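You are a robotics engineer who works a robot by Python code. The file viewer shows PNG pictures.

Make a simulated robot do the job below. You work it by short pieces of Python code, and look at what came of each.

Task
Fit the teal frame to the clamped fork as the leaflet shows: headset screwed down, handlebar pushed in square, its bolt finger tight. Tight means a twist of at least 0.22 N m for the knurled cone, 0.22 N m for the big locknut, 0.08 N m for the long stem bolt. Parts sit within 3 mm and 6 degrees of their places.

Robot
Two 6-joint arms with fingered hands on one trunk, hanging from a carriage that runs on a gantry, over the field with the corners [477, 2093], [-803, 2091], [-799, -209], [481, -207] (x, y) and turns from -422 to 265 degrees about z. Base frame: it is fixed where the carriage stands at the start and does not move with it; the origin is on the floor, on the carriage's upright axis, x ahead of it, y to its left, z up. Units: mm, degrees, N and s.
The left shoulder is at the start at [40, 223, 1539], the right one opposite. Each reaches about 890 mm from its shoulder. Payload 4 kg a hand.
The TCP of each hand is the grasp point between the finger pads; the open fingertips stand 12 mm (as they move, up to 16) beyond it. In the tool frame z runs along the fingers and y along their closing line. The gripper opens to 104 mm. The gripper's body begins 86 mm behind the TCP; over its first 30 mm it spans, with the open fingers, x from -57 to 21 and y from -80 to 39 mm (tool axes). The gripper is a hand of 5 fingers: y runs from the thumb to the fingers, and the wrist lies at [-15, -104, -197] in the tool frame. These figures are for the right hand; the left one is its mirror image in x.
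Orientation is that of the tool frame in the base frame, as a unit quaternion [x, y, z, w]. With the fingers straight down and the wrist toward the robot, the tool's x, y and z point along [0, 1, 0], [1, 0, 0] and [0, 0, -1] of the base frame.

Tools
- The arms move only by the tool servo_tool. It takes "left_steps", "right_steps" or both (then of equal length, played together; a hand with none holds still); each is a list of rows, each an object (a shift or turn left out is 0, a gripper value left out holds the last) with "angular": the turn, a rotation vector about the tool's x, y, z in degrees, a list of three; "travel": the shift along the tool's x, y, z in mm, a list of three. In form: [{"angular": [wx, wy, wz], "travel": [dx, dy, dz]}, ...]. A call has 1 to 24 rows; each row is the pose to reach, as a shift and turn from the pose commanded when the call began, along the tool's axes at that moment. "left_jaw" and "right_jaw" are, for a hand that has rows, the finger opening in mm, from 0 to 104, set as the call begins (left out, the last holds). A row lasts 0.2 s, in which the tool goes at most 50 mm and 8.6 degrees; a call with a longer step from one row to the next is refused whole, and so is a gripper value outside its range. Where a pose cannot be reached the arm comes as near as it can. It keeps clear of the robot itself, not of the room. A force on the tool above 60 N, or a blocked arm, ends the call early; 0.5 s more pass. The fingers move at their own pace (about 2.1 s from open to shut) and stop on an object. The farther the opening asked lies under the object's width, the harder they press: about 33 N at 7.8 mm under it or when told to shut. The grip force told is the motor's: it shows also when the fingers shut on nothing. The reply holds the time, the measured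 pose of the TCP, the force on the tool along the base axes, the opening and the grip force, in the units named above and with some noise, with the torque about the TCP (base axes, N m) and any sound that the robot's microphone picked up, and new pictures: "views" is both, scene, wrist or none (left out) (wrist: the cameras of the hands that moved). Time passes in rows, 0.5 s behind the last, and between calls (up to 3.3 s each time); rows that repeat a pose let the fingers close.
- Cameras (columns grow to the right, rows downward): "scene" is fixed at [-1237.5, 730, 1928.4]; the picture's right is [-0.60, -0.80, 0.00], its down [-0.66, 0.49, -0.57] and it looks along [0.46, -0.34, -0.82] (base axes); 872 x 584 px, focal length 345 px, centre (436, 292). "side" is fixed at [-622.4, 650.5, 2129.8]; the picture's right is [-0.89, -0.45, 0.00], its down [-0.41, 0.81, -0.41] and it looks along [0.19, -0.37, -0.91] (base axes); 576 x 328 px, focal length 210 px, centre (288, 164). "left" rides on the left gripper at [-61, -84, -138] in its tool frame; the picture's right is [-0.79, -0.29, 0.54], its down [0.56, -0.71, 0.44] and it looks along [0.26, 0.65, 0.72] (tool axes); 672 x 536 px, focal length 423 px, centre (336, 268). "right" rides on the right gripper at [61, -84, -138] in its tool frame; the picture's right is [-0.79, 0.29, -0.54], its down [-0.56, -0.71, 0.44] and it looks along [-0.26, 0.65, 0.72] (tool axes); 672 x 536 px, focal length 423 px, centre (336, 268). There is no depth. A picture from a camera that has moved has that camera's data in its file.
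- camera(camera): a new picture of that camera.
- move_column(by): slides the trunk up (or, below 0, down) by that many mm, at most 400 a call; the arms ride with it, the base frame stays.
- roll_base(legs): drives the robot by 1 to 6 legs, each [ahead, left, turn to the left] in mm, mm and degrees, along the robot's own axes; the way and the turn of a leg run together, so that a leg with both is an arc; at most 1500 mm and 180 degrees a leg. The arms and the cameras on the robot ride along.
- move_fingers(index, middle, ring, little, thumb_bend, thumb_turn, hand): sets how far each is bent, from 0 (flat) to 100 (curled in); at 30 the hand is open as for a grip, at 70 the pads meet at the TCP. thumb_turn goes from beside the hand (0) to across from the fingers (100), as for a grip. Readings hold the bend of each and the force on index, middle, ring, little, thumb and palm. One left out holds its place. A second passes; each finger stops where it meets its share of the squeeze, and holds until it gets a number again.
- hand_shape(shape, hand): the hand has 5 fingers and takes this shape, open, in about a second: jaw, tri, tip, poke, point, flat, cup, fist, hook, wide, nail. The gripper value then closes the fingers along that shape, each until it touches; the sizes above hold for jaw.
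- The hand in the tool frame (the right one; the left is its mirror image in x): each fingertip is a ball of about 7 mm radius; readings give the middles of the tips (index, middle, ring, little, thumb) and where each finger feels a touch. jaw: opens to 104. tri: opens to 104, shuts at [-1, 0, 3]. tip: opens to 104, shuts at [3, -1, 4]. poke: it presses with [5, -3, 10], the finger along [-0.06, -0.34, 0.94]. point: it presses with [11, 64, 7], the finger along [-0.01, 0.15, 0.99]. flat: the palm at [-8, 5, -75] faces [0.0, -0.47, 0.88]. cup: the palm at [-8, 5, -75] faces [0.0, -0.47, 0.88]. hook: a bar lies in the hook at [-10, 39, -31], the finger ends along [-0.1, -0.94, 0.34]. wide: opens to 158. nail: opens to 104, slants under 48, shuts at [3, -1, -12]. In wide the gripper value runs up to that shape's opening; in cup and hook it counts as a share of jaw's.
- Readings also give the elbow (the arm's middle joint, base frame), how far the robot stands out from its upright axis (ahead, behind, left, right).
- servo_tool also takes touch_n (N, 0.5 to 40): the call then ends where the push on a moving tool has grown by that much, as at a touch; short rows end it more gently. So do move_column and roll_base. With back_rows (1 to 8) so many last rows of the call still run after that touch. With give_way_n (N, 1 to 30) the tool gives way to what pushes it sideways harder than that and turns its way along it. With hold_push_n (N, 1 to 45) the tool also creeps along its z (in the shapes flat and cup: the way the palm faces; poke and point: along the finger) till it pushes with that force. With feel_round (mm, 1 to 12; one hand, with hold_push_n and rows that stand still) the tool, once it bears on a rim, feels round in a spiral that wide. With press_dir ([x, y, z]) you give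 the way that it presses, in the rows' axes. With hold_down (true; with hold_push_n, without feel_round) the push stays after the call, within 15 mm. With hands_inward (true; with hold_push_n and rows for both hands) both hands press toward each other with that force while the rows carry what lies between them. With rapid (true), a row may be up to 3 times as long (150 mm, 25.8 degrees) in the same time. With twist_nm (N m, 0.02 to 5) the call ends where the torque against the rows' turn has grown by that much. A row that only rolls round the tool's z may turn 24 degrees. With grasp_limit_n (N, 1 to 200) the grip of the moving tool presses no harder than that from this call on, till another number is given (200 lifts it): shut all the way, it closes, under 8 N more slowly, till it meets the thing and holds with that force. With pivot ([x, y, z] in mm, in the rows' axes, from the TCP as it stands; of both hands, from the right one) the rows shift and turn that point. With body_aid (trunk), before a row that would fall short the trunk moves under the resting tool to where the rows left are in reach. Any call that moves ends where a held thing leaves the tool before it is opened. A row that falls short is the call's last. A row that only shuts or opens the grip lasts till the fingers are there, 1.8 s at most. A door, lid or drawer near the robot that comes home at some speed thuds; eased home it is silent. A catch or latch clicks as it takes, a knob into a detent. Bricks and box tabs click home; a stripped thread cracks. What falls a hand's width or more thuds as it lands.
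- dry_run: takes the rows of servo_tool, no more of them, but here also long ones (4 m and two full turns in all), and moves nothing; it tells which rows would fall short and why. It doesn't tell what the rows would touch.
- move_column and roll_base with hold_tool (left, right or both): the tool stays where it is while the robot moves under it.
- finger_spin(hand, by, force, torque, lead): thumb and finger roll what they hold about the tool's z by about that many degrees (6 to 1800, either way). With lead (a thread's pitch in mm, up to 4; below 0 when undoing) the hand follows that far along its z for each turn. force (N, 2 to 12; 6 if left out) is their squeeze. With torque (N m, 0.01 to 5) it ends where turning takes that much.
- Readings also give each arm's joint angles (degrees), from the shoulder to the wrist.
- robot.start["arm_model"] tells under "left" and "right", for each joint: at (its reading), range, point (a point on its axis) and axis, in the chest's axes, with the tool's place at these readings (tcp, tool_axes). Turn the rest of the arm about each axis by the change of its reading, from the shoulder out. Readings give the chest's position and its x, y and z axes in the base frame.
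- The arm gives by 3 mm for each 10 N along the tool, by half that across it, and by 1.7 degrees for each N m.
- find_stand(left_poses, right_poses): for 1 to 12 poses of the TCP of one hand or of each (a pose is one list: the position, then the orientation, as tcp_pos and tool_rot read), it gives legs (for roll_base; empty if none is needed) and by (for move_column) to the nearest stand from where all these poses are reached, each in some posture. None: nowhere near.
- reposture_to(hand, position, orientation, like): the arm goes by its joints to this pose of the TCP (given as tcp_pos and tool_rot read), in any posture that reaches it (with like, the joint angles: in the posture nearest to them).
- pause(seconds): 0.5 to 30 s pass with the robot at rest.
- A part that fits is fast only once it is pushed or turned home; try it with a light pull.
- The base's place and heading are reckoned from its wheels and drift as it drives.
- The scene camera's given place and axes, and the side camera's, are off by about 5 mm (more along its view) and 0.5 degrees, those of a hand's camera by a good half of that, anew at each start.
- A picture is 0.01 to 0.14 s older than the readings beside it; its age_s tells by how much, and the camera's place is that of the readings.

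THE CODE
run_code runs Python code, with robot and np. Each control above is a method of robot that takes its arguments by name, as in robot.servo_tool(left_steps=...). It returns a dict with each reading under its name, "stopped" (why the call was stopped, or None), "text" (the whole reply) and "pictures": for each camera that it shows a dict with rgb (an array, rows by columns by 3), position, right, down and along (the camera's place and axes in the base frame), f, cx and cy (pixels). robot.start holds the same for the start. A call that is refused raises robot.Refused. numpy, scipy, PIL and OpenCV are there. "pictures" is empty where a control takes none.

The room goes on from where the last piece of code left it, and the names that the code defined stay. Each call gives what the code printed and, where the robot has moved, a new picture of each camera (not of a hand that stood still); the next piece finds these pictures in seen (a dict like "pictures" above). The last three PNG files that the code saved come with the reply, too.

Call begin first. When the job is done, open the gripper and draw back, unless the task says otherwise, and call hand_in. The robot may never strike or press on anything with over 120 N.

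Request:
begin()

```text
The code runs in /workdir/runs/start0.
clock: 0.0
left_tcp_pos: [380.3, 348.5, 1044.9]
left_tool_rot: [0.707, 0.708, -0.001, 0.0]
left_ft_force: [0.9, 0.9, 0.5]
left_wrist_torque: [0.01, 0.0, 0.0]
left_finger_gap: 103.6
left_gripper_force: 0.0
left_shape: jaw
left_bend: [30.0, 30.0, 30.0, 30.0, 30.0, 98.0]
left_finger forces: [0.0, 0.1, 0.1, 0.0, 0.0, 0.0]
left_fingertips: [[-11.5, 57.7, 3.6], [10.0, 59.2, 4.9], [31.6, 58.7, -0.3], [54.7, 55.0, -17.7], [0.2, -59.1, 1.8]]
left_joint angles: [-19.7, 20.4, 0.0, 118.3, 12.7, -60.6, 10.9]
left_elbow: [-41.8, 341.0, 1224.8]
right_tcp_pos: [389.8, -428.8, 1136.0]
right_tool_rot: [0.707, 0.707, 0.0, 0.0]
right_ft_force: [-0.4, -0.1, -0.2]
right_wrist_torque: [0.05, -0.03, 0.0]
right_finger_gap: 103.3
right_gripper_force: 0.1
right_shape: jaw
right_bend: [30.0, 30.0, 30.0, 30.0, 30.0, 98.0]
right_finger forces: [0.1, 0.0, 0.0, 0.0, 0.0, 0.0]
right_fingertips: [[11.0, 57.7, 3.5], [-9.1, 58.5, 4.0], [-31.1, 58.8, -0.5], [-54.7, 54.2, -18.2], [0.2, -58.5, 2.4]]
right_joint angles: [-33.4, 65.7, 0.0, 124.3, 25.4, -45.6, 46.0]
right_elbow: [-14.8, -536.7, 1406.0]
trunk travel left (down, up): [-712.0, 88.0]
robot x, y, heading: [0.2, -1.7, -0.2]
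stands out: [465.0, 101.0, 410.0, 617.0]
chest position: [0.3, -0.1, 1539.8]
chest axes: [[1.0, 0.0, 0.0], [0.0, 1.0, 0.0], [0.0, 0.0, 1.0]]
at 0 s; pictures: scene, right, left, side
```

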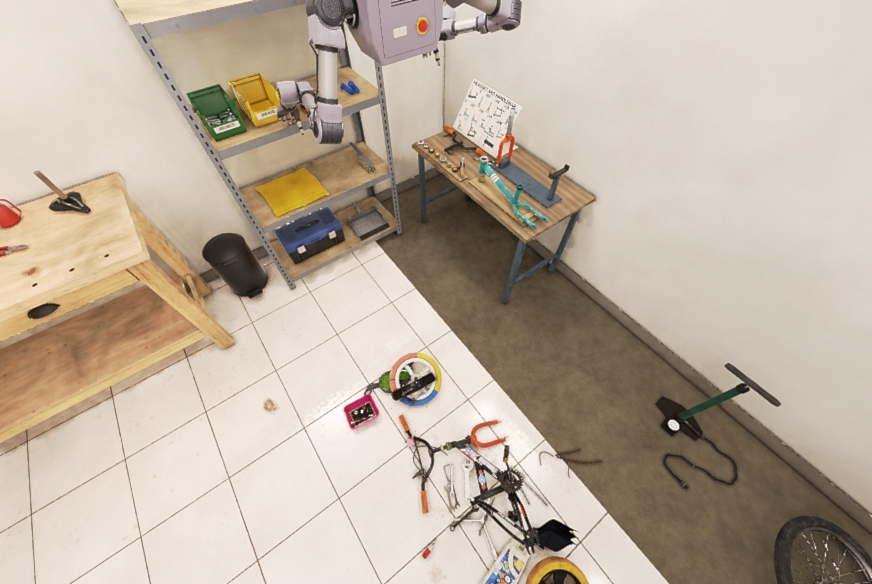

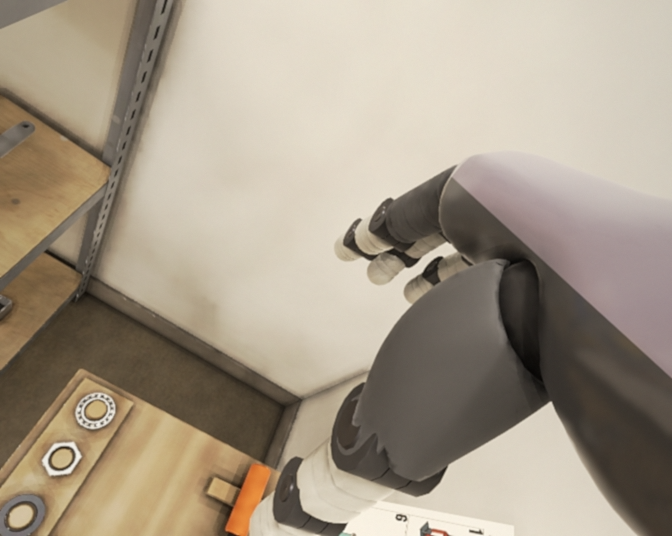

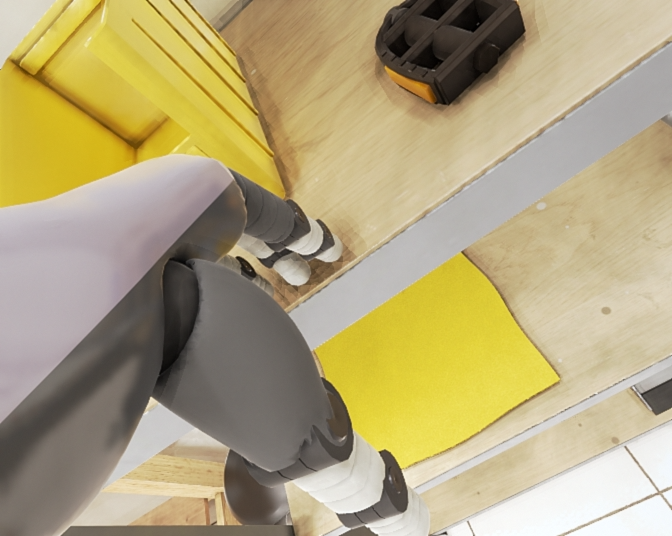

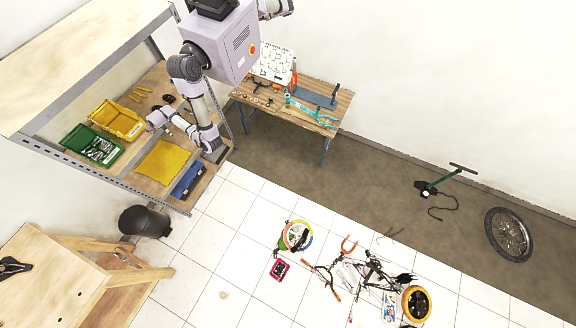

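```python
import numpy as np, json
from PIL import Image
print(robot.start.keys())
print(robot.start['arm_model'])
for k,v in robot.start['pictures'].items():
    print(k,{a:b for a,b in v.items() if a!='rgb'})
im=Image.fromarray(robot.start['pictures']['scene']['rgb'])
im.crop((390,50,630,290)).resize((1200,1200),Image.LANCZOS).save('a.png')
im=Image.fromarray(robot.start['pictures']['side']['rgb'])
im.crop((210,20,370,180)).resize((1120,1120),Image.LANCZOS).save('b.png')
print([m for m in dir(robot) if not m.startswith('_')])
```

```text
dict_keys(['stopped', 'text', 'clock', 'left_tcp_pos', 'left_tool_rot', 'left_ft_force', 'left_wrist_torque', 'left_finger_gap', 'left_gripper_force', 'left_shape', 'left_bend', 'left_finger forces', 'left_fingertips', 'left_joint angles', 'left_elbow', 'right_tcp_pos', 'right_tool_rot', 'right_ft_force', 'right_wrist_torque', 'right_finger_gap', 'right_gripper_force', 'right_shape', 'right_bend', 'right_finger forces', 'right_fingertips', 'right_joint angles', 'right_elbow', 'trunk travel left (down, up)', 'robot x, y, heading', 'stands out', 'chest position', 'chest axes', 'pictures', 'arm_model'])
{'left': {'at': [-19.66, 20.38, 0.0, 118.29, 12.69, -60.55, 10.93], 'range': [[-66.0, 170.0], [-23.0, 147.0], [0.0, 0.0], [2.0, 144.0], [-164.0, 164.0], [-115.0, 115.0], [-172.0, 172.0]], 'point': [[40.0, 152.4, 0.0], [40.0, 223.0, 0.0], [7.4, 258.9, -91.1], [-40.0, 342.8, -314.0], [61.8, 335.8, -330.2], [276.8, 362.6, -297.5], [309.9, 362.6, -341.4]], 'axis': [[0.0, -1.0, 0.0], [0.9417, 0.0, -0.3365], [0.0, 0.0, 0.0], [-0.1172, -0.9374, -0.3279], [-0.9787, 0.165, -0.1221], [-0.1513, -0.9819, -0.1142], [-0.6019, -0.0001, 0.7985]], 'slides': [False, False, False, False, False, False, False], 'tcp': [381.3, 347.6, -494.7], 'tool_axes': [[-0.0001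, 1.0, 0.0001], [1.0, 0.0001, 0.0002], [0.0002, 0.0001, -1.0]]}, 'right': {'at': [-33.36, 65.72, 0.0, 124.34, 25.39, -45.6, 46.03], 'range': [[-66.0, 170.0], [-23.0, 147.0], [0.0, 0.0], [2.0, 144.0], [-164.0, 164.0], [-115.0, 115.0], [-172.0, 172.0]], 'point': [[40.0, -152.3, 0.0], [40.0, -223.0, 0.0], [16.7, -317.1, -35.4], [-12.5, -536.7, -134.8], [76.9, -508.6, -178.5], [284.5, -444.1, -206.1], [317.5, -444.1, -250.0]], 'axis': [[0.0, -1.0, 0.0], [-0.8352, 0.0, 0.5499], [0.0, 0.0, 0.0], [0.5013, -0.4112, 0.7613], [0.8172, 0.5143, -0.2603], [0.5749, -0.6942, 0.4331], [0.6018, 0.0, -0.7987]], 'slides': [False, False, False, False, False, False, False], 'tcp': [388.9, -429.1, -403.3], 'tool_axes': [[-0.0001, 1.0, 0.0], [1.0, 0.0001, 0.0], [0.0, 0.0, -1.0]]}}
scene {'position': array([-1237.5,   730. ,  1928.4]), 'right': array([-0.5962, -0.8028,  0.    ]), 'down': array([-0.6591,  0.4895, -0.5709]), 'along': array([ 0.4583, -0.3404, -0.821 ]), 'f': 345.1, 'cx': 436.0, 'cy': 292.0, 'age_s': 0.102}
right {'position': array([ 304.7, -367.7, 1273.9]), 'right': array([ 0.2899, -0.7883,  0.5427]), 'down': array([-0.7058, -0.559 , -0.4351]), 'along': array([ 0.6463, -0.2569, -0.7185]), 'f': 422.7, 'cx': 336.0, 'cy': 268.0, 'age_s': 0.028}
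left {'position': array([ 296.8,  287.4, 1183.4]), 'right': array([-0.2888, -0.7884, -0.5432]), 'down': array([-0.7063,  0.5584, -0.4352]), 'along': array([ 0.6464,  0.2579, -0.7181]), 'f': 422.7, 'cx': 336.0, 'cy': 268.0, 'age_s': 0.043}
side {'position': array([-622.4,  650.5, 2129.8]), 'right': array([-0.8929, -0.4502,  0.    ]), 'down': array([-0.41  ,  0.8132, -0.4131]), 'along': array([ 0.186 , -0.3689, -0.9107]), 'f': 210.4, 'cx': 288.0, 'cy': 164.0, 'age_s': 0.06}
['Refused', 'start']
at 0 s; pictures: a.png, b.png
```

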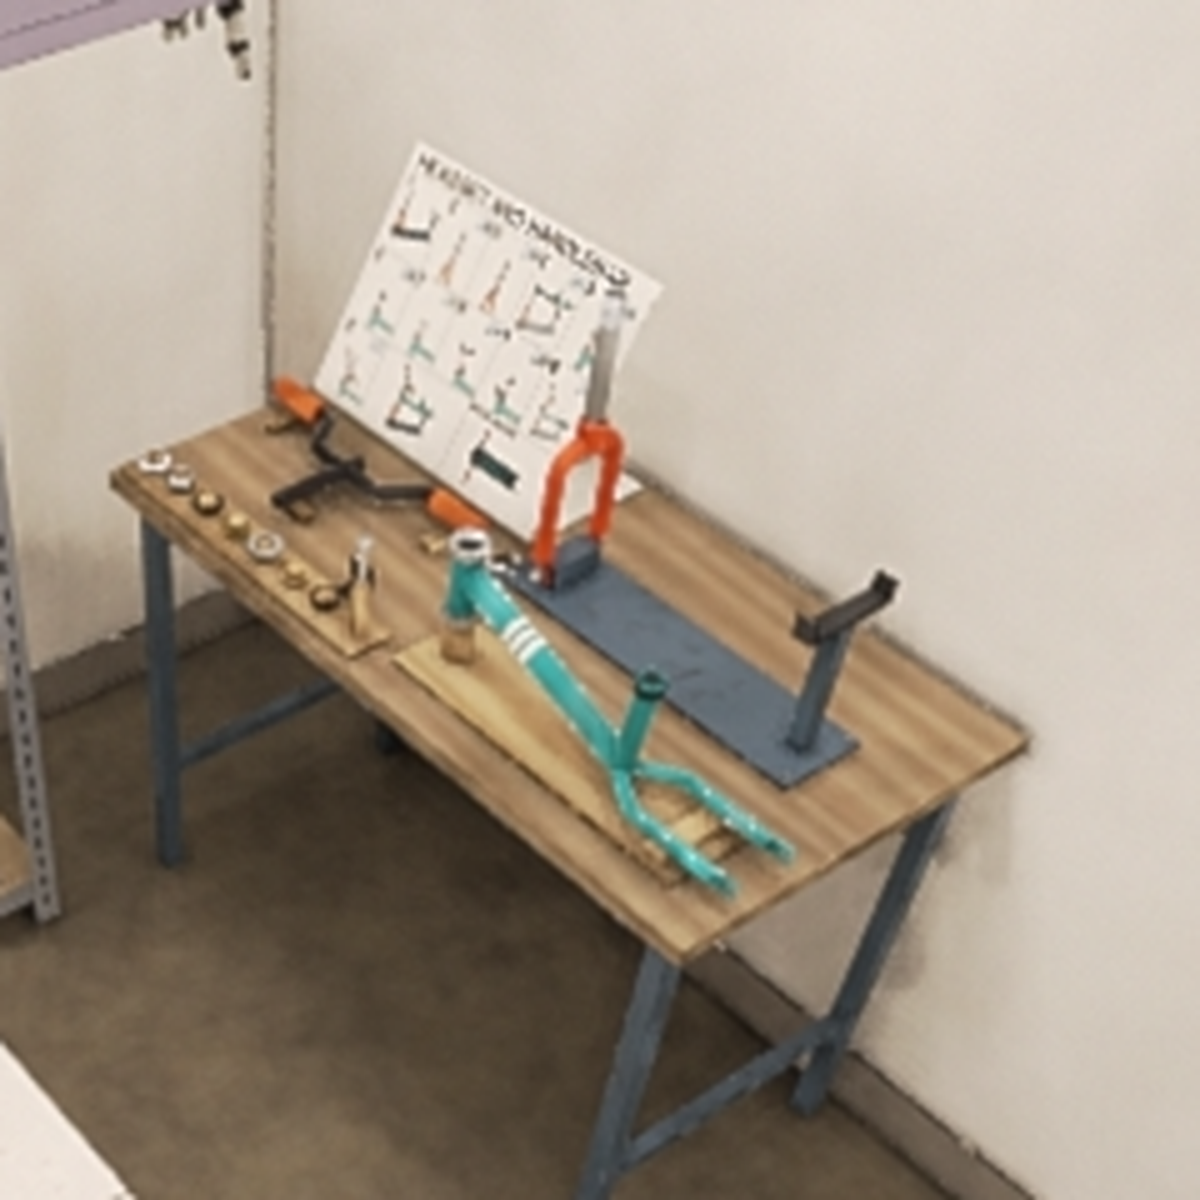

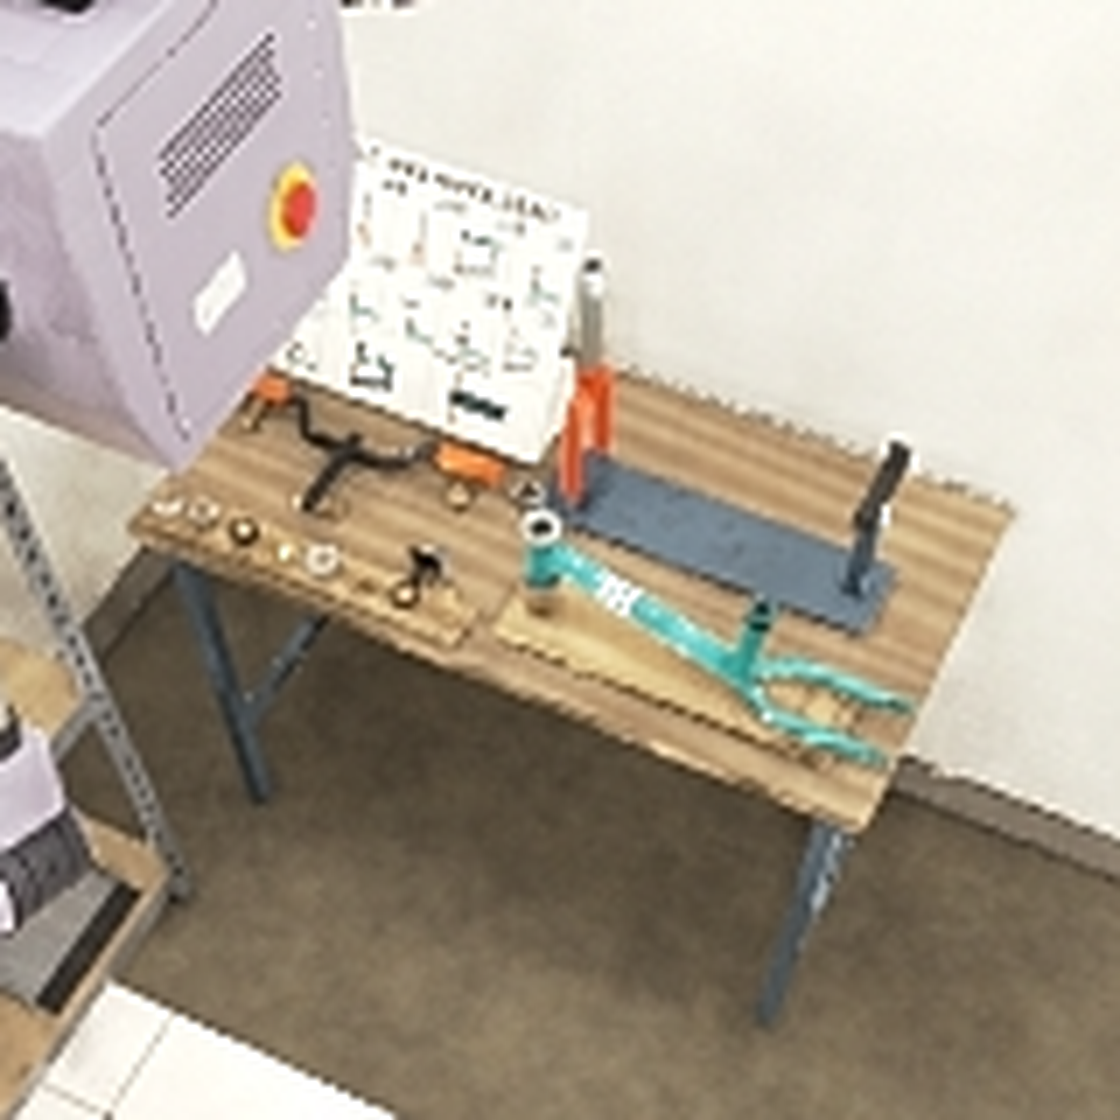

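```python
lib=r'''
import numpy as np, cv2, pickle
from PIL import Image, ImageDraw
from scipy.spatial.transform import Rotation as Rot
np.set_printoptions(precision=2,suppress=True,linewidth=160)
def ray(c,u,v):
    d=np.array(c['along'])+np.array(c['right'])*(u-c['cx'])/c['f']+np.array(c['down'])*(v-c['cy'])/c['f']
    return np.array(c['position'],float),d/np.linalg.norm(d)
def tri(obs):
    A=np.zeros((3,3));b=np.zeros(3);rs=[]
    for c,u,v in obs:
        o,d=ray(c,u,v);M=np.eye(3)-np.outer(d,d);A+=M;b+=M@o;rs.append((o,M))
    p=np.linalg.solve(A,b)
    return p,np.array([np.linalg.norm(M@(p-o)) for o,M in rs])
def onz(c,u,v,z):
    o,d=ray(c,u,v);return o+d*(z-o[2])/d[2]
def proj(c,p):
    q=np.array(p,float)-np.array(c['position']);z=q@np.array(c['along'])
    return np.stack([c['cx']+c['f']*(q@np.array(c['right']))/z,c['cy']+c['f']*(q@np.array(c['down']))/z],-1)
def crop(c,box,name,s=4,grid=0):
    im=Image.fromarray(c['rgb']).crop(box);im=im.resize((int(im.width*s),int(im.height*s)),Image.BICUBIC)
    if grid:
        d=ImageDraw.Draw(im)
        for u in range((box[0]//grid+1)*grid,box[2],grid):
            x=(u+.5-box[0])*s;d.line([(x,0),(x,8)],fill=(255,0,0));d.text((x+2,8),str(u),fill=(255,0,0))
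        for v in range((box[1]//grid+1)*grid,box[3],grid):
            y=(v+.5-box[1])*s;d.line([(0,y),(8,y)],fill=(255,0,0));d.text((10,y-5),str(v),fill=(255,0,0))
    if name: im.save(name)
    return im
'''
open('lib.py','w').write(lib);exec(lib)
P=robot.start['pictures'];S=P['scene'];D=P['side']
def sz(x,y):return (S,390+x/5,50+y/5)
def dz(x,y):return (D,210+x/7,20+y/7)
for n,a,b in [('tLF',(110,475),(128,530)),('tRF',(683,955),(863,825)),('tRR',(1030,742),(1018,512)),('fork top',(612,305),(594,265)),('head top',(470,543),(541,527)),('seat top',(651,683),(764,608)),('leaf TR',(662,286),(590,208)),('ring0',(153,462),(168,508)),('rest',(845,610),(880,490)),('leg',(172,862),(260,798))]:
    print(n,tri([sz(*a),dz(*b)]))
crop(S,(100,0,460,320),'a.png',3,20)
crop(D,(0,0,300,230),'b.png',4,20)
```

```text
tLF (array([ 446.46, -313.82,  679.09]), array([18.67, 18.67]))
tRF (array([-548.67, -332.43,  657.82]), array([10.53, 10.53]))
tRR (array([-553.56, -858.  ,  664.66]), array([10.41, 10.41]))
fork top (array([ -31.66, -651.02,  989.22]), array([8.69, 8.69]))
head top (array([ -79.53, -433.03,  822.3 ]), array([13.77, 13.77]))
seat top (array([-351.48, -442.23,  812.63]), array([8.12, 8.12]))
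leaf TR (array([  50.75, -819.66,  920.86]), array([12.73, 12.73]))
ring0 (array([ 402.39, -349.74,  704.94]), array([18.58, 18.58]))
rest (array([-410.68, -640.22,  842.37]), array([13.18, 13.18]))
leg (array([ 400.47, -349.27,   37.94]), array([22.67, 22.67]))
at 0 s; pictures: a.png, b.png
```

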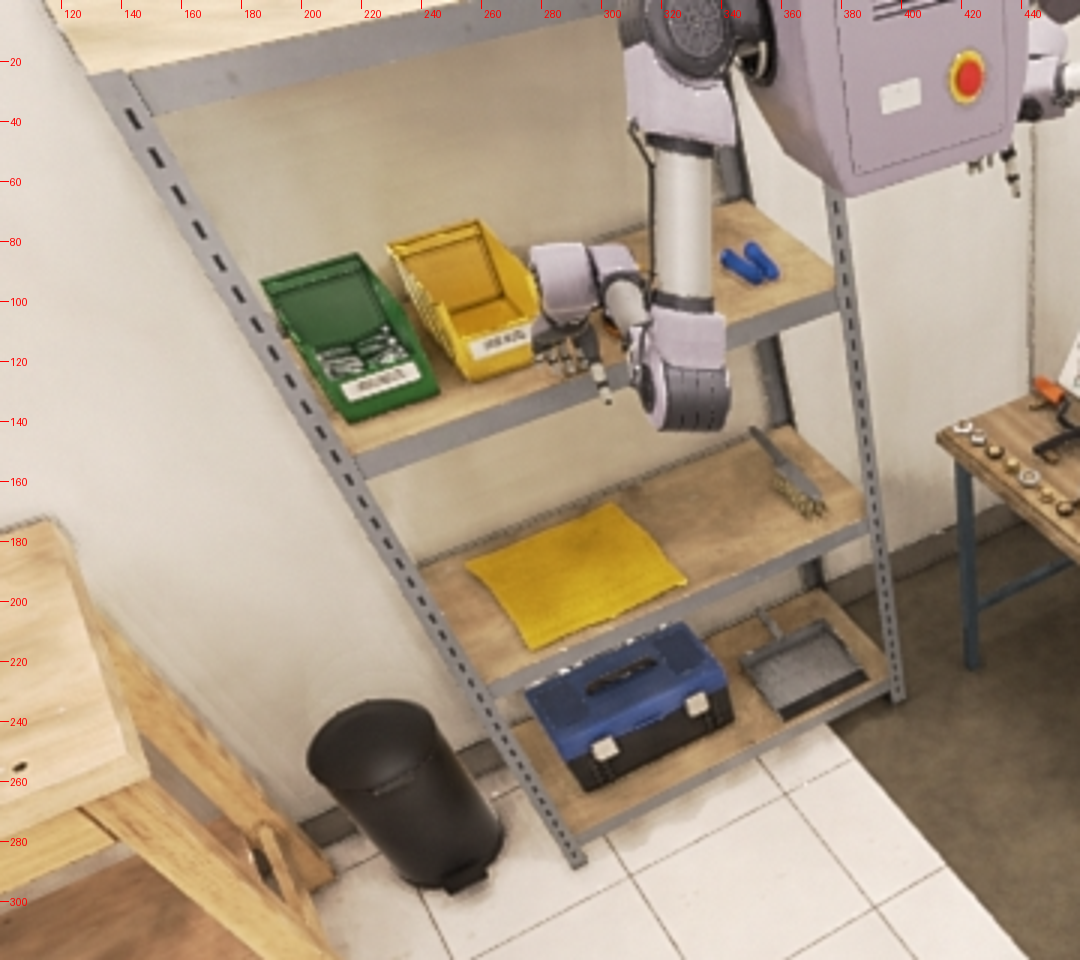

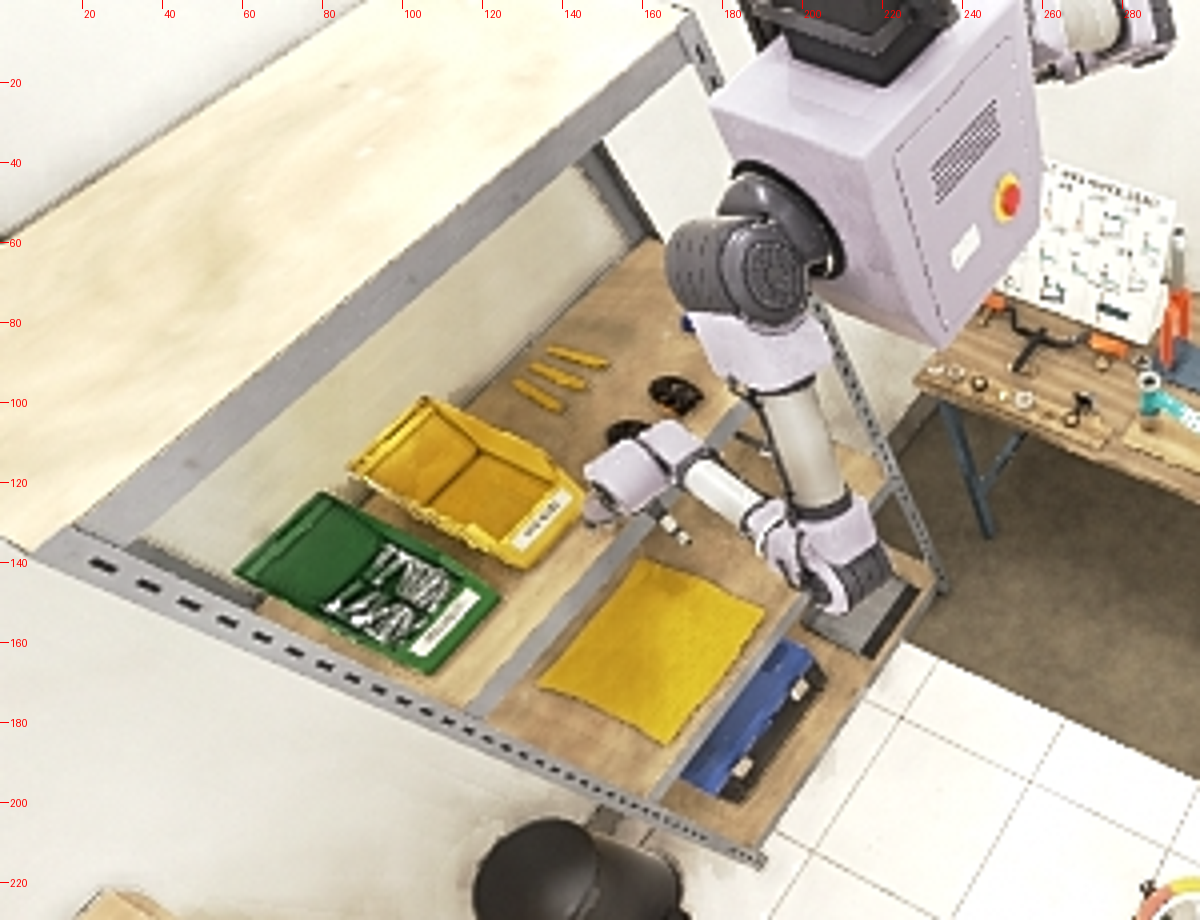

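```python
for n,a,b in [('post L foot',(292,287),(190,215)),('post R foot',(399,232),(235,147)),('shelf3 LF',(219,152),(117,177)),('top LF',(140,25),(19,131))]:
    print(n,tri([(S,*a),(D,*b)]),onz(S,*a,0),onz(D,*b,0))
# wall base
for a in [(560,268),(700,385),(860,530),(420,178)]: print(onz(S,*a,0))
```

```text
post L foot (array([392.73, 714.4 ,  82.91]), array([13.01, 13.01])) [462.87 700.32   0.  ] [436.38 730.38   0.  ]
post R foot (array([ 434.51, -138.14,   35.18]), array([21.35, 21.35])) [ 463.99 -176.92    0.  ] [ 455.58 -129.25    0.  ]
shelf3 LF (array([ 384.89,  691.96, 1062.32]), array([12.54, 12.54])) [2363.38  618.18    0.  ] [1393.97  757.96    0.  ]
top LF (array([ 391.01,  702.27, 1512.34]), array([6.03, 6.03])) [6284.98  574.73    0.  ] [2882.07  849.76    0.  ]
[-521.94 -906.18    0.  ]
[-1584.49  -897.27     0.  ]
[-2394.42  -840.31     0.  ]
[ 908.19 -687.56   -0.  ]
at 0 s; pictures: none, as the robot has not moved
```

```python
lib2=r'''
LOG=[]
ST={}
def upd(r):
    for k,v in r.items():
        if k!='pictures': ST[k]=v
    return r
def call(name,**k):
    r=getattr(robot,name)(**k)
    if name not in('dry_run','find_stand'): upd(r)
    return r
def pose(h):
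    return np.array(ST[h+'_tcp_pos'],float),Rot.from_quat(ST[h+'_tool_rot']).as_matrix()
def show(h,r=None):
    p,R=pose(h)
    print(h,'p',p,'F',np.array(ST[h+'_ft_force']),'T',np.array(ST[h+'_wrist_torque']),'gap',ST[h+'_finger_gap'],'grip',ST[h+'_gripper_force'],'ff',ST[h+'_finger forces'],'stop',ST['stopped'])
def full(h):
    show(h);p,R=pose(h);print('  axes x',R[:,0],'y',R[:,1],'z',R[:,2],'q',ST[h+'_joint angles'],'elbow',ST[h+'_elbow']);print('  tips',ST[h+'_fingertips'],'bend',ST[h+'_bend'])
def mkrows(p0,R0,p1,R1,step=40,ang=7,n=None):
    t=R0.T@(np.array(p1,float)-p0);w=Rot.from_matrix(R0.T@R1).as_rotvec(degrees=True)
    if n is None: n=max(1,int(np.ceil(np.linalg.norm(t)/step)),int(np.ceil(np.linalg.norm(w)/ang)))
    return [{'travel':(t*i/n).tolist(),'angular':(w*i/n).tolist()} for i in range(1,n+1)]
def goto(h,p=None,R=None,step=40,ang=7,jaw=None,hold=0,**k):
    for it in range(6):
        p0,R0=pose(h)
        p1=p0 if p is None else np.array(p,float);R1=R0 if R is None else R
        if it==0: p,R=p1,R1
        rows=mkrows(p0,R0,p1,R1,step,ang);last=len(rows)+hold<=24
        rows=(rows+[rows[-1]]*hold)[:24]
        kk=dict(k);kk[h+'_steps']=rows
        if jaw is not None: kk[h+'_jaw']=jaw
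        r=call('servo_tool',**kk)
        if r['stopped'] or last: break
    if r['stopped']: print('STOP',r['stopped'])
    return r
def rel(h,d,step=40,w=(0,0,0),ang=7,jaw=None,hold=0,**k):
    p0,R0=pose(h)
    rows=mkrows(p0,R0,p0+np.array(d,float),Rot.from_rotvec(w,degrees=True).as_matrix()@R0,step,ang)
    rows=rows+[rows[-1]]*hold
    assert len(rows)<=24,len(rows)
    k[h+'_steps']=rows
    if jaw is not None: k[h+'_jaw']=jaw
    r=call('servo_tool',**k)
    if r['stopped']: print('STOP',r['stopped'])
    return r
def dry(h,p,R):
    p0,R0=pose(h);rows=mkrows(p0,R0,p,R,40,7)
    if len(rows)>24: rows=mkrows(p0,R0,p,R,n=24)
    r=robot.dry_run(**{h+'_steps':rows});return r['text']
def cam(n):
    r=robot.camera(camera=n);return r['pictures'][n]
def Rz(a): return Rot.from_euler('z',a,degrees=True).as_matrix()
def Rx(a): return Rot.from_euler('x',a,degrees=True).as_matrix()
def Ry(a): return Rot.from_euler('y',a,degrees=True).as_matrix()
RD0=np.array([[0,1,0],[1,0,0],[0,0,-1.]])
def Q(R): return Rot.from_matrix(R).as_quat().tolist()
'''
open('lib2.py','w').write(lib2);exec(lib2)
upd(robot.start)
r=call('roll_base',legs=[[-300,0,0]]);print(r['text'])
r=rel('left',[0,0,130]);full('left')
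```

```text
clock: 2.3
left_tcp_pos: [86.6, 348.0, 1044.9]
left_tool_rot: [0.706, 0.708, -0.001, 0.0]
left_ft_force: [0.1, -0.1, 0.0]
left_wrist_torque: [0.04, -0.02, -0.01]
left_finger_gap: 103.8
left_gripper_force: 0.0
left_shape: jaw
left_bend: [30.0, 30.0, 30.0, 30.0, 30.0, 98.0]
left_finger forces: [0.1, 0.0, 0.1, 0.0, 0.0, 0.0]
left_fingertips: [[-11.5, 57.7, 3.6], [10.0, 59.2, 4.9], [31.6, 58.7, -0.3], [54.7, 55.0, -17.7], [0.2, -59.1, 1.8]]
left_joint angles: [-19.7, 20.4, 0.0, 118.3, 12.7, -60.5, 10.9]
left_elbow: [-334.9, 343.8, 1226.8]
right_tcp_pos: [94.9, -428.4, 1135.7]
right_tool_rot: [0.706, 0.708, 0.0, 0.0]
right_ft_force: [0.4, -0.3, 1.1]
right_wrist_torque: [0.0, 0.01, 0.02]
right_finger_gap: 103.5
right_gripper_force: 0.1
right_shape: jaw
right_bend: [30.0, 30.0, 30.0, 30.0, 30.0, 98.0]
right_finger forces: [0.1, 0.1, 0.0, 0.1, 0.0, 0.0]
right_fingertips: [[11.0, 57.7, 3.5], [-9.1, 58.5, 4.0], [-31.1, 58.8, -0.5], [-54.7, 54.2, -18.2], [0.2, -58.5, 2.4]]
right_joint angles: [-33.4, 65.7, 0.0, 124.3, 25.4, -45.6, 46.0]
right_elbow: [-306.6, -535.1, 1404.2]
trunk travel left (down, up): [-712.0, 88.0]
robot x, y, heading: [-295.5, 0.6, 0.1]
stands out: [465.0, 101.0, 410.0, 617.0]
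chest position: [-294.5, 0.2, 1539.7]
chest axes: [[1.0, 0.0013, -0.0001], [-0.0013, 1.0, 0.0], [0.0001, 0.0, 1.0]]
left p [  86.9  346.7 1174.5] F [ 0.4 -0.8  0. ] T [-0.01  0.02  0.  ] gap 103.8 grip 0.0 ff [0.0, 0.0, 0.1, 0.0, 0.0, 0.0] stop None
  axes x [-0.  1. -0.] y [ 1.  0. -0.] z [-0. -0. -1.] q [-18.3, 37.7, 0.0, 137.4, 20.9, -77.0, 27.5] elbow [-312.7, 429.8, 1271.7]
  tips [[-11.5, 57.7, 3.6], [10.0, 59.2, 4.9], [31.6, 58.7, -0.3], [54.7, 55.0, -17.7], [0.2, -59.1, 1.8]] bend [30.0, 30.0, 30.0, 30.0, 30.0, 98.0]
at 4 s; pictures: scene, right, left, side
```

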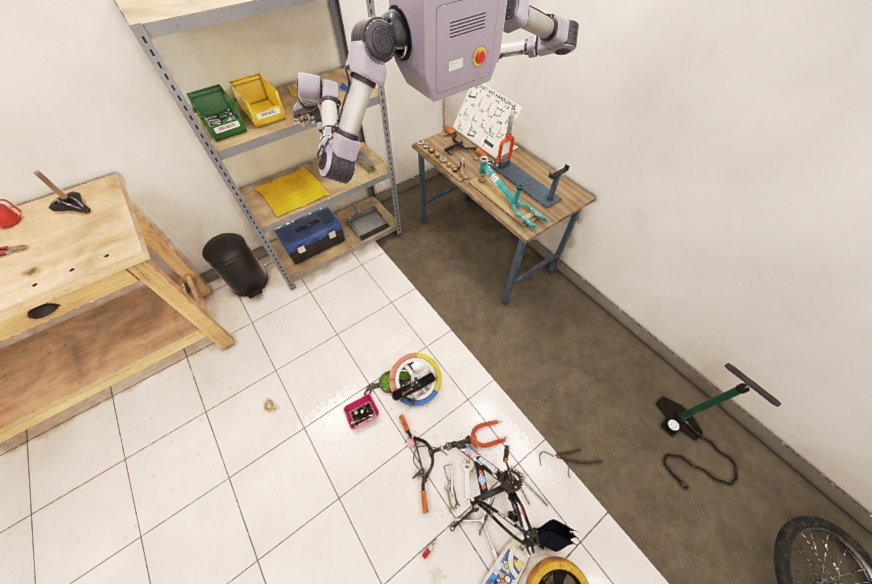

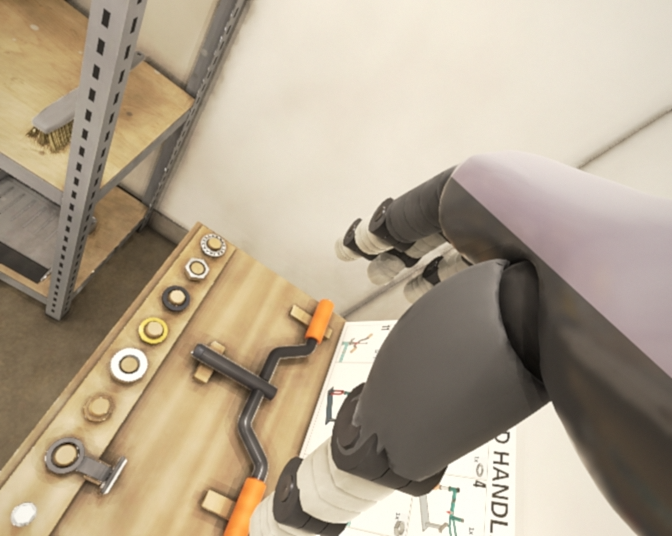

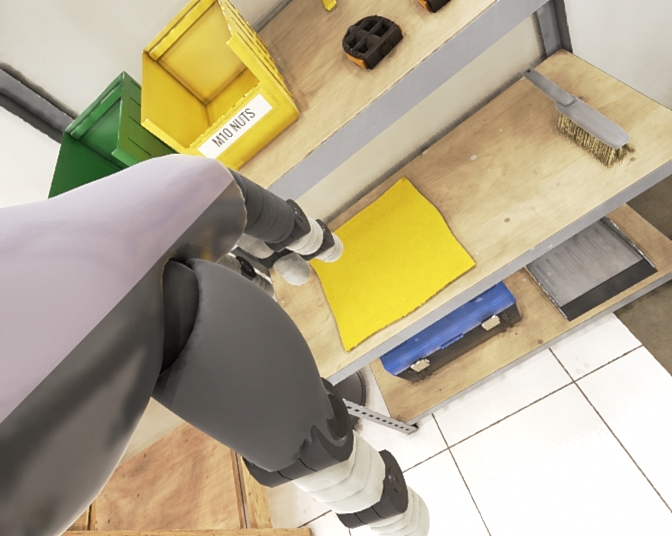

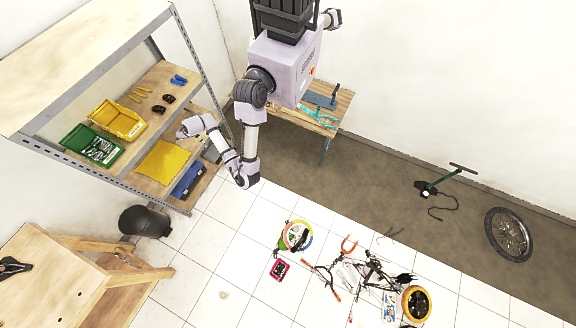

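```python
KEEP={}
KEEP['r0']=seen['right']
r=call('roll_base',legs=[[0,0,-90]]);print(r['stopped'],r['robot x, y, heading'],r['chest position'],r['chest axes']);full('left');full('right')
```

```text
None [-293.5, -1.4, -90.2] [-295.0, 0.2, 1539.7] [[-0.0018, -1.0, 0.0], [1.0, -0.0018, -0.0001], [0.0001, 0.0, 1.0]]
left p [  51.2 -383.  1174.5] F [ 0.3 -0.1 -0.9] T [ 0.   -0.01  0.02] gap 103.8 grip 0.1 ff [0.0, 0.0, 0.0, 0.0, 0.0, 0.1] stop None
  axes x [ 1. -0.  0.] y [-0. -1.  0.] z [ 0. -0. -1.] q [-18.2, 37.6, 0.0, 137.4, 20.9, -77.1, 27.4] elbow [137.1, 18.5, 1269.2]
  tips [[-11.5, 57.7, 3.6], [10.0, 59.2, 4.9], [31.6, 58.7, -0.3], [54.7, 55.0, -17.7], [0.2, -59.1, 1.8]] bend [30.0, 30.0, 30.0, 30.0, 30.0, 98.0]
right p [-725.5 -389.  1135.1] F [ 0.9  0.  -0.7] T [ 0.   -0.01  0.01] gap 103.5 grip 0.0 ff [0.0, 0.0, 0.1, 0.0, 0.1, 0.1] stop None
  axes x [ 1. -0. -0.] y [-0. -1.  0.] z [-0. -0. -1.] q [-33.4, 65.7, 0.0, 124.3, 25.4, -45.5, 46.1] elbow [-831.4, 12.2, 1404.4]
  tips [[11.0, 57.7, 3.5], [-9.1, 58.5, 4.0], [-31.1, 58.8, -0.5], [-54.7, 54.2, -18.2], [0.2, -58.5, 2.4]] bend [30.0, 30.0, 30.0, 30.0, 30.0, 98.0]
at 8 s; pictures: scene, right, left, side
```

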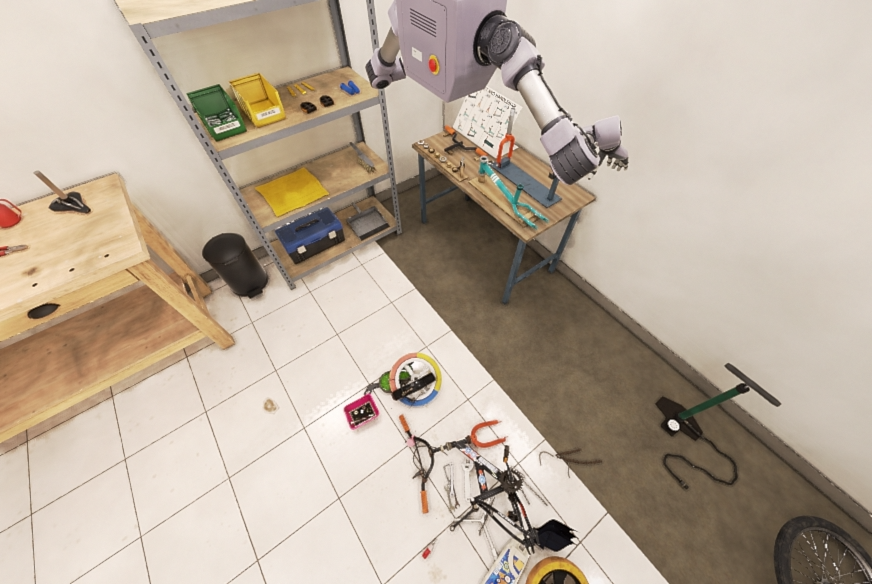

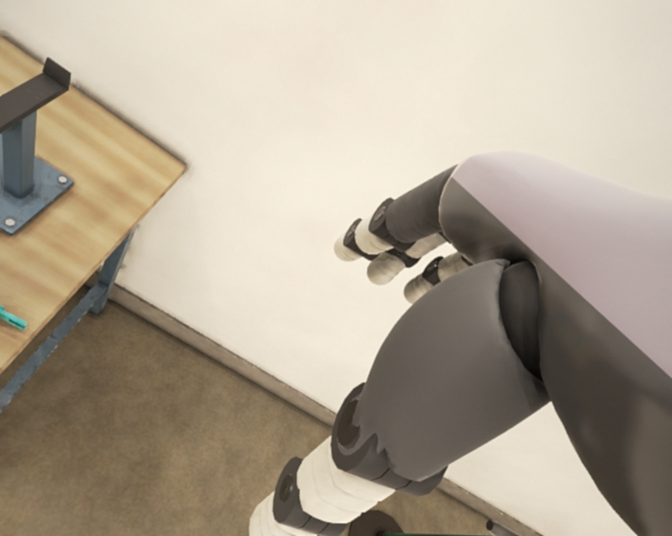

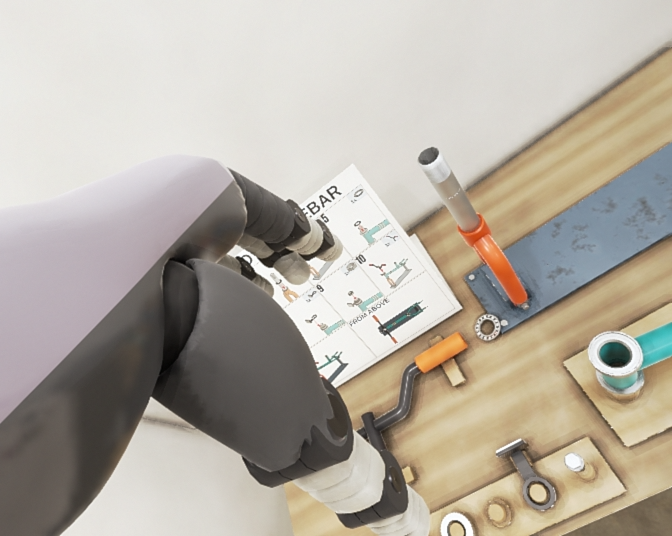

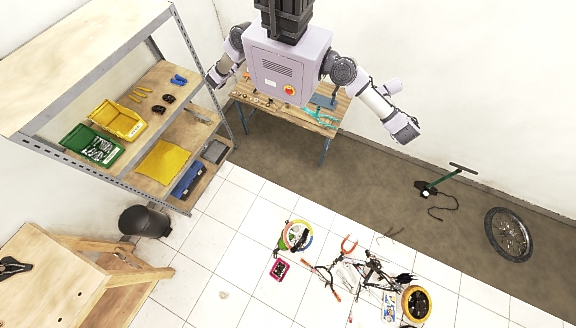

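```python
lib3=r'''
from scipy.optimize import least_squares
AM=robot.start['arm_model']
def rodr(a,t):
    a=np.array(a,float);n=np.linalg.norm(a)
    if n<1e-6: return np.eye(3)
    a=a/n;t=np.radians(t);K=np.array([[0,-a[2],a[1]],[a[2],0,-a[0]],[-a[1],a[0],0]])
    return np.eye(3)+np.sin(t)*K+(1-np.cos(t))*K@K
def chest():
    return np.array(ST['chest position'],float),np.array(ST['chest axes'],float).T
def fk(h,q,ch=None):
    m=AM[h];R=np.eye(3);t=np.zeros(3);pts=[]
    for i in range(7):
        p=np.array(m['point'][i]);pts.append(R@p+t)
        Ri=rodr(m['axis'][i],q[i]-m['at'][i]);t=t+R@(p-Ri@p);R=R@Ri
    c,C=ch or chest()
    return c+C@(R@np.array(m['tcp'])+t),C@R@np.array(m['tool_axes']).T,np.array([c+C@x for x in pts])
IDX=[0,1,3,4,5,6]
def ik(h,p,R,q0=None,ch=None):
    if q0 is None:q0=ST[h+'_joint angles']
    rg=np.array(AM[h]['range'])[IDX];ch=ch or chest()
    def f(x):
        q=np.zeros(7);q[IDX]=x;a,B,_=fk(h,q,ch)
        return np.r_[a-p,3*Rot.from_matrix(B@R.T).as_rotvec(degrees=True)]
    x0=np.clip(np.array(q0,float)[IDX],rg[:,0]+1.01,rg[:,1]-1.01)
    s=least_squares(f,x0,bounds=(rg[:,0]+1,rg[:,1]-1),max_nfev=40,xtol=1e-4,ftol=1e-4)
    q=np.zeros(7);q[IDX]=s.x
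    return q,np.linalg.norm(s.fun)
def chk(h,p,R,ch=None,q0=None,n=6,pr=True):
    q=np.array(ST[h+'_joint angles'] if q0 is None else q0,float)
    p0,R0,_=fk(h,q,ch);w=Rot.from_matrix(R@R0.T).as_rotvec();worst=0
    for i in range(1,n+1):
        q,e=ik(h,p0+(np.array(p)-p0)*i/n,Rot.from_rotvec(w*i/n).as_matrix()@R0,q,ch);worst=max(worst,e)
    pts=fk(h,q,ch)[2]
    if pr: print('q',q.round(0),'err',round(e,1),'worst',round(worst,1),'elbow',pts[3].round(0),'wrist',pts[5].round(0))
    return q,e
RD=Rz(-90)@RD0
CAMT={}
for h in('left','right'):
    c=robot.start['pictures'][h];p=np.array(robot.start[h+'_tcp_pos']);R=Rot.from_quat(robot.start[h+'_tool_rot']).as_matrix()
    CAMT[h]=dict(position=R.T@(c['position']-p),right=R.T@c['right'],down=R.T@c['down'],along=R.T@c['along'],f=c['f'],cx=c['cx'],cy=c['cy'])
def camat(h,p,R):
    c=CAMT[h];return dict(position=p+R@c['position'],right=R@c['right'],down=R@c['down'],along=R@c['along'],f=c['f'],cx=c['cx'],cy=c['cy'])
def lookpose(h,R,target,dist,u,v):
    c=camat(h,np.zeros(3),R);o,d=ray(c,u,v)
    return np.array(target,float)-d*dist-o
'''
open('lib3.py','w').write(lib3);exec(lib3)
for h in('left','right'):
    print(fk(h,ST[h+'_joint angles'])[0],pose(h)[0]);print(CAMT[h])
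KEEP['l0']=seen['left']
L=seen['left']
print('leaf TR',tri([(L,352,164),sz(662,286),dz(590,208)]))
print('leaf BR',tri([(L,462,309),dz(538,463)]))
print('fork top',tri([(L,428,155),sz(612,305),dz(594,265)]))
print('head top',tri([(L,616,354),sz(470,543),dz(541,527)]))
for R in [Rz(30)@RD@Rx(-20),Rz(30)@RD@Rx(0),Rz(40)@RD@Rx(-10)]:
    p=lookpose('left',R,[240,-760,800],420,480,200);print(p,R[:,2],camat('left',p,R)['position']);chk('left',p,R)
    print(proj(camat('left',p,R),np.array([[50,-820,920],[430,-820,920],[50,-700,670],[430,-700,670]])))
```

```text
[  51.67 -382.52 1174.79] [  51.2 -383.  1174.5]
{'position': array([ -61.18,  -83.78, -138.3 ]), 'right': array([-0.79, -0.29,  0.54]), 'down': array([ 0.56, -0.7 ,  0.44]), 'along': array([0.26, 0.65, 0.72]), 'f': 422.7, 'cx': 336.0, 'cy': 268.0}
[-724.76 -387.81 1136.12] [-725.5 -389.  1135.1]
{'position': array([  61.1,  -85.1, -137.9]), 'right': array([-0.79,  0.29, -0.54]), 'down': array([-0.56, -0.71,  0.44]), 'along': array([-0.26,  0.65,  0.72]), 'f': 422.7, 'cx': 336.0, 'cy': 268.0}
leaf TR (array([  48.3 , -813.43,  920.4 ]), array([ 8.11, 16.5 ,  9.27]))
leaf BR (array([  46.35, -651.4 ,  650.91]), array([0.48, 0.48]))
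fork top (array([ -36.2 , -643.74,  993.41]), array([2.43, 9.75, 7.95]))
head top (array([ -75.73, -434.05,  818.58]), array([ 5.09, 16.08, 11.61]))
[ 211.81 -510.01  917.02] [ 0.17 -0.3  -0.94] [  95.82 -431.45 1018.32]
q [  6.  22.   0.  43. -85.  -9. 119.] err 0.0 worst 0.0 elbow [  59. -106. 1227.] wrist [ 142. -359. 1067.]
[[ 700.96 -114.83]
 [ 287.    148.25]
 [ 816.94  299.05]
 [ 380.32  352.86]]
[ 238.78 -556.71  988.84] [ 0.  0. -1.] [ 143.91 -514.74 1127.13]
q [ 21.  23.   0.  56.   7. -45.  25.] err 0.0 worst 0.0 elbow [  63. -181. 1254.] wrist [ 200. -459. 1186.]
[[768.29 -90.32]
 [258.74 128.97]
 [754.93 293.66]
 [365.31 321.93]]
[ 184.14 -536.95  955.29] [ 0.11 -0.13 -0.98] [  68.81 -494.67 1076.94]
q [ 11.  14.   0.  59. -26. -37.  58.] err 0.0 worst 0.0 elbow [  13. -136. 1219.] wrist [ 108. -422. 1131.]
[[771.77 -94.31]
 [289.38 114.5 ]
 [774.74 338.58]
 [373.26 315.3 ]]
at 8 s; pictures: none, as the robot has not moved
```

```python
R=Rz(35)@RD@Rx(0)
p=np.array([200,-590,1030.]);chk('left',p,R)
print(proj(camat('left',p,R),np.array([[50,-815,920],[430,-815,920],[50,-650,660],[430,-650,660]])))
r=goto('left',p,R);full('left')
L=cam('left');KEEP['l1']=L;crop(L,(250,0,672,400),'a.png',3)
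```

```text
q [ 24.  19.   0.  61.  -2. -54.  33.] err 0.0 worst 0.0 elbow [  38. -202. 1255.] wrist [ 152. -496. 1227.]
[[734.84  50.32]
 [268.02 171.98]
 [723.33 421.61]
 [358.09 378.86]]
left p [ 200.9 -590.8 1025.9] F [-1.1 -0.8  0.1] T [ 0.01 -0.01 -0.01] gap 103.8 grip 0.0 ff [0.1, 0.0, 0.0, 0.1, 0.0, 0.0] stop None
  axes x [ 0.82  0.57 -0.  ] y [ 0.57 -0.82 -0.  ] z [-0. -0. -1.] q [24.5, 18.6, 0.0, 59.8, -2.0, -53.0, 32.8] elbow [36.5, -204.0, 1253.4]
  tips [[-11.5, 57.7, 3.6], [10.0, 59.2, 4.9], [31.6, 58.7, -0.3], [54.7, 55.0, -17.7], [0.2, -59.1, 1.8]] bend [30.0, 30.0, 30.0, 30.0, 30.0, 98.0]
at 11 s; pictures: scene, left, side, a.png
```

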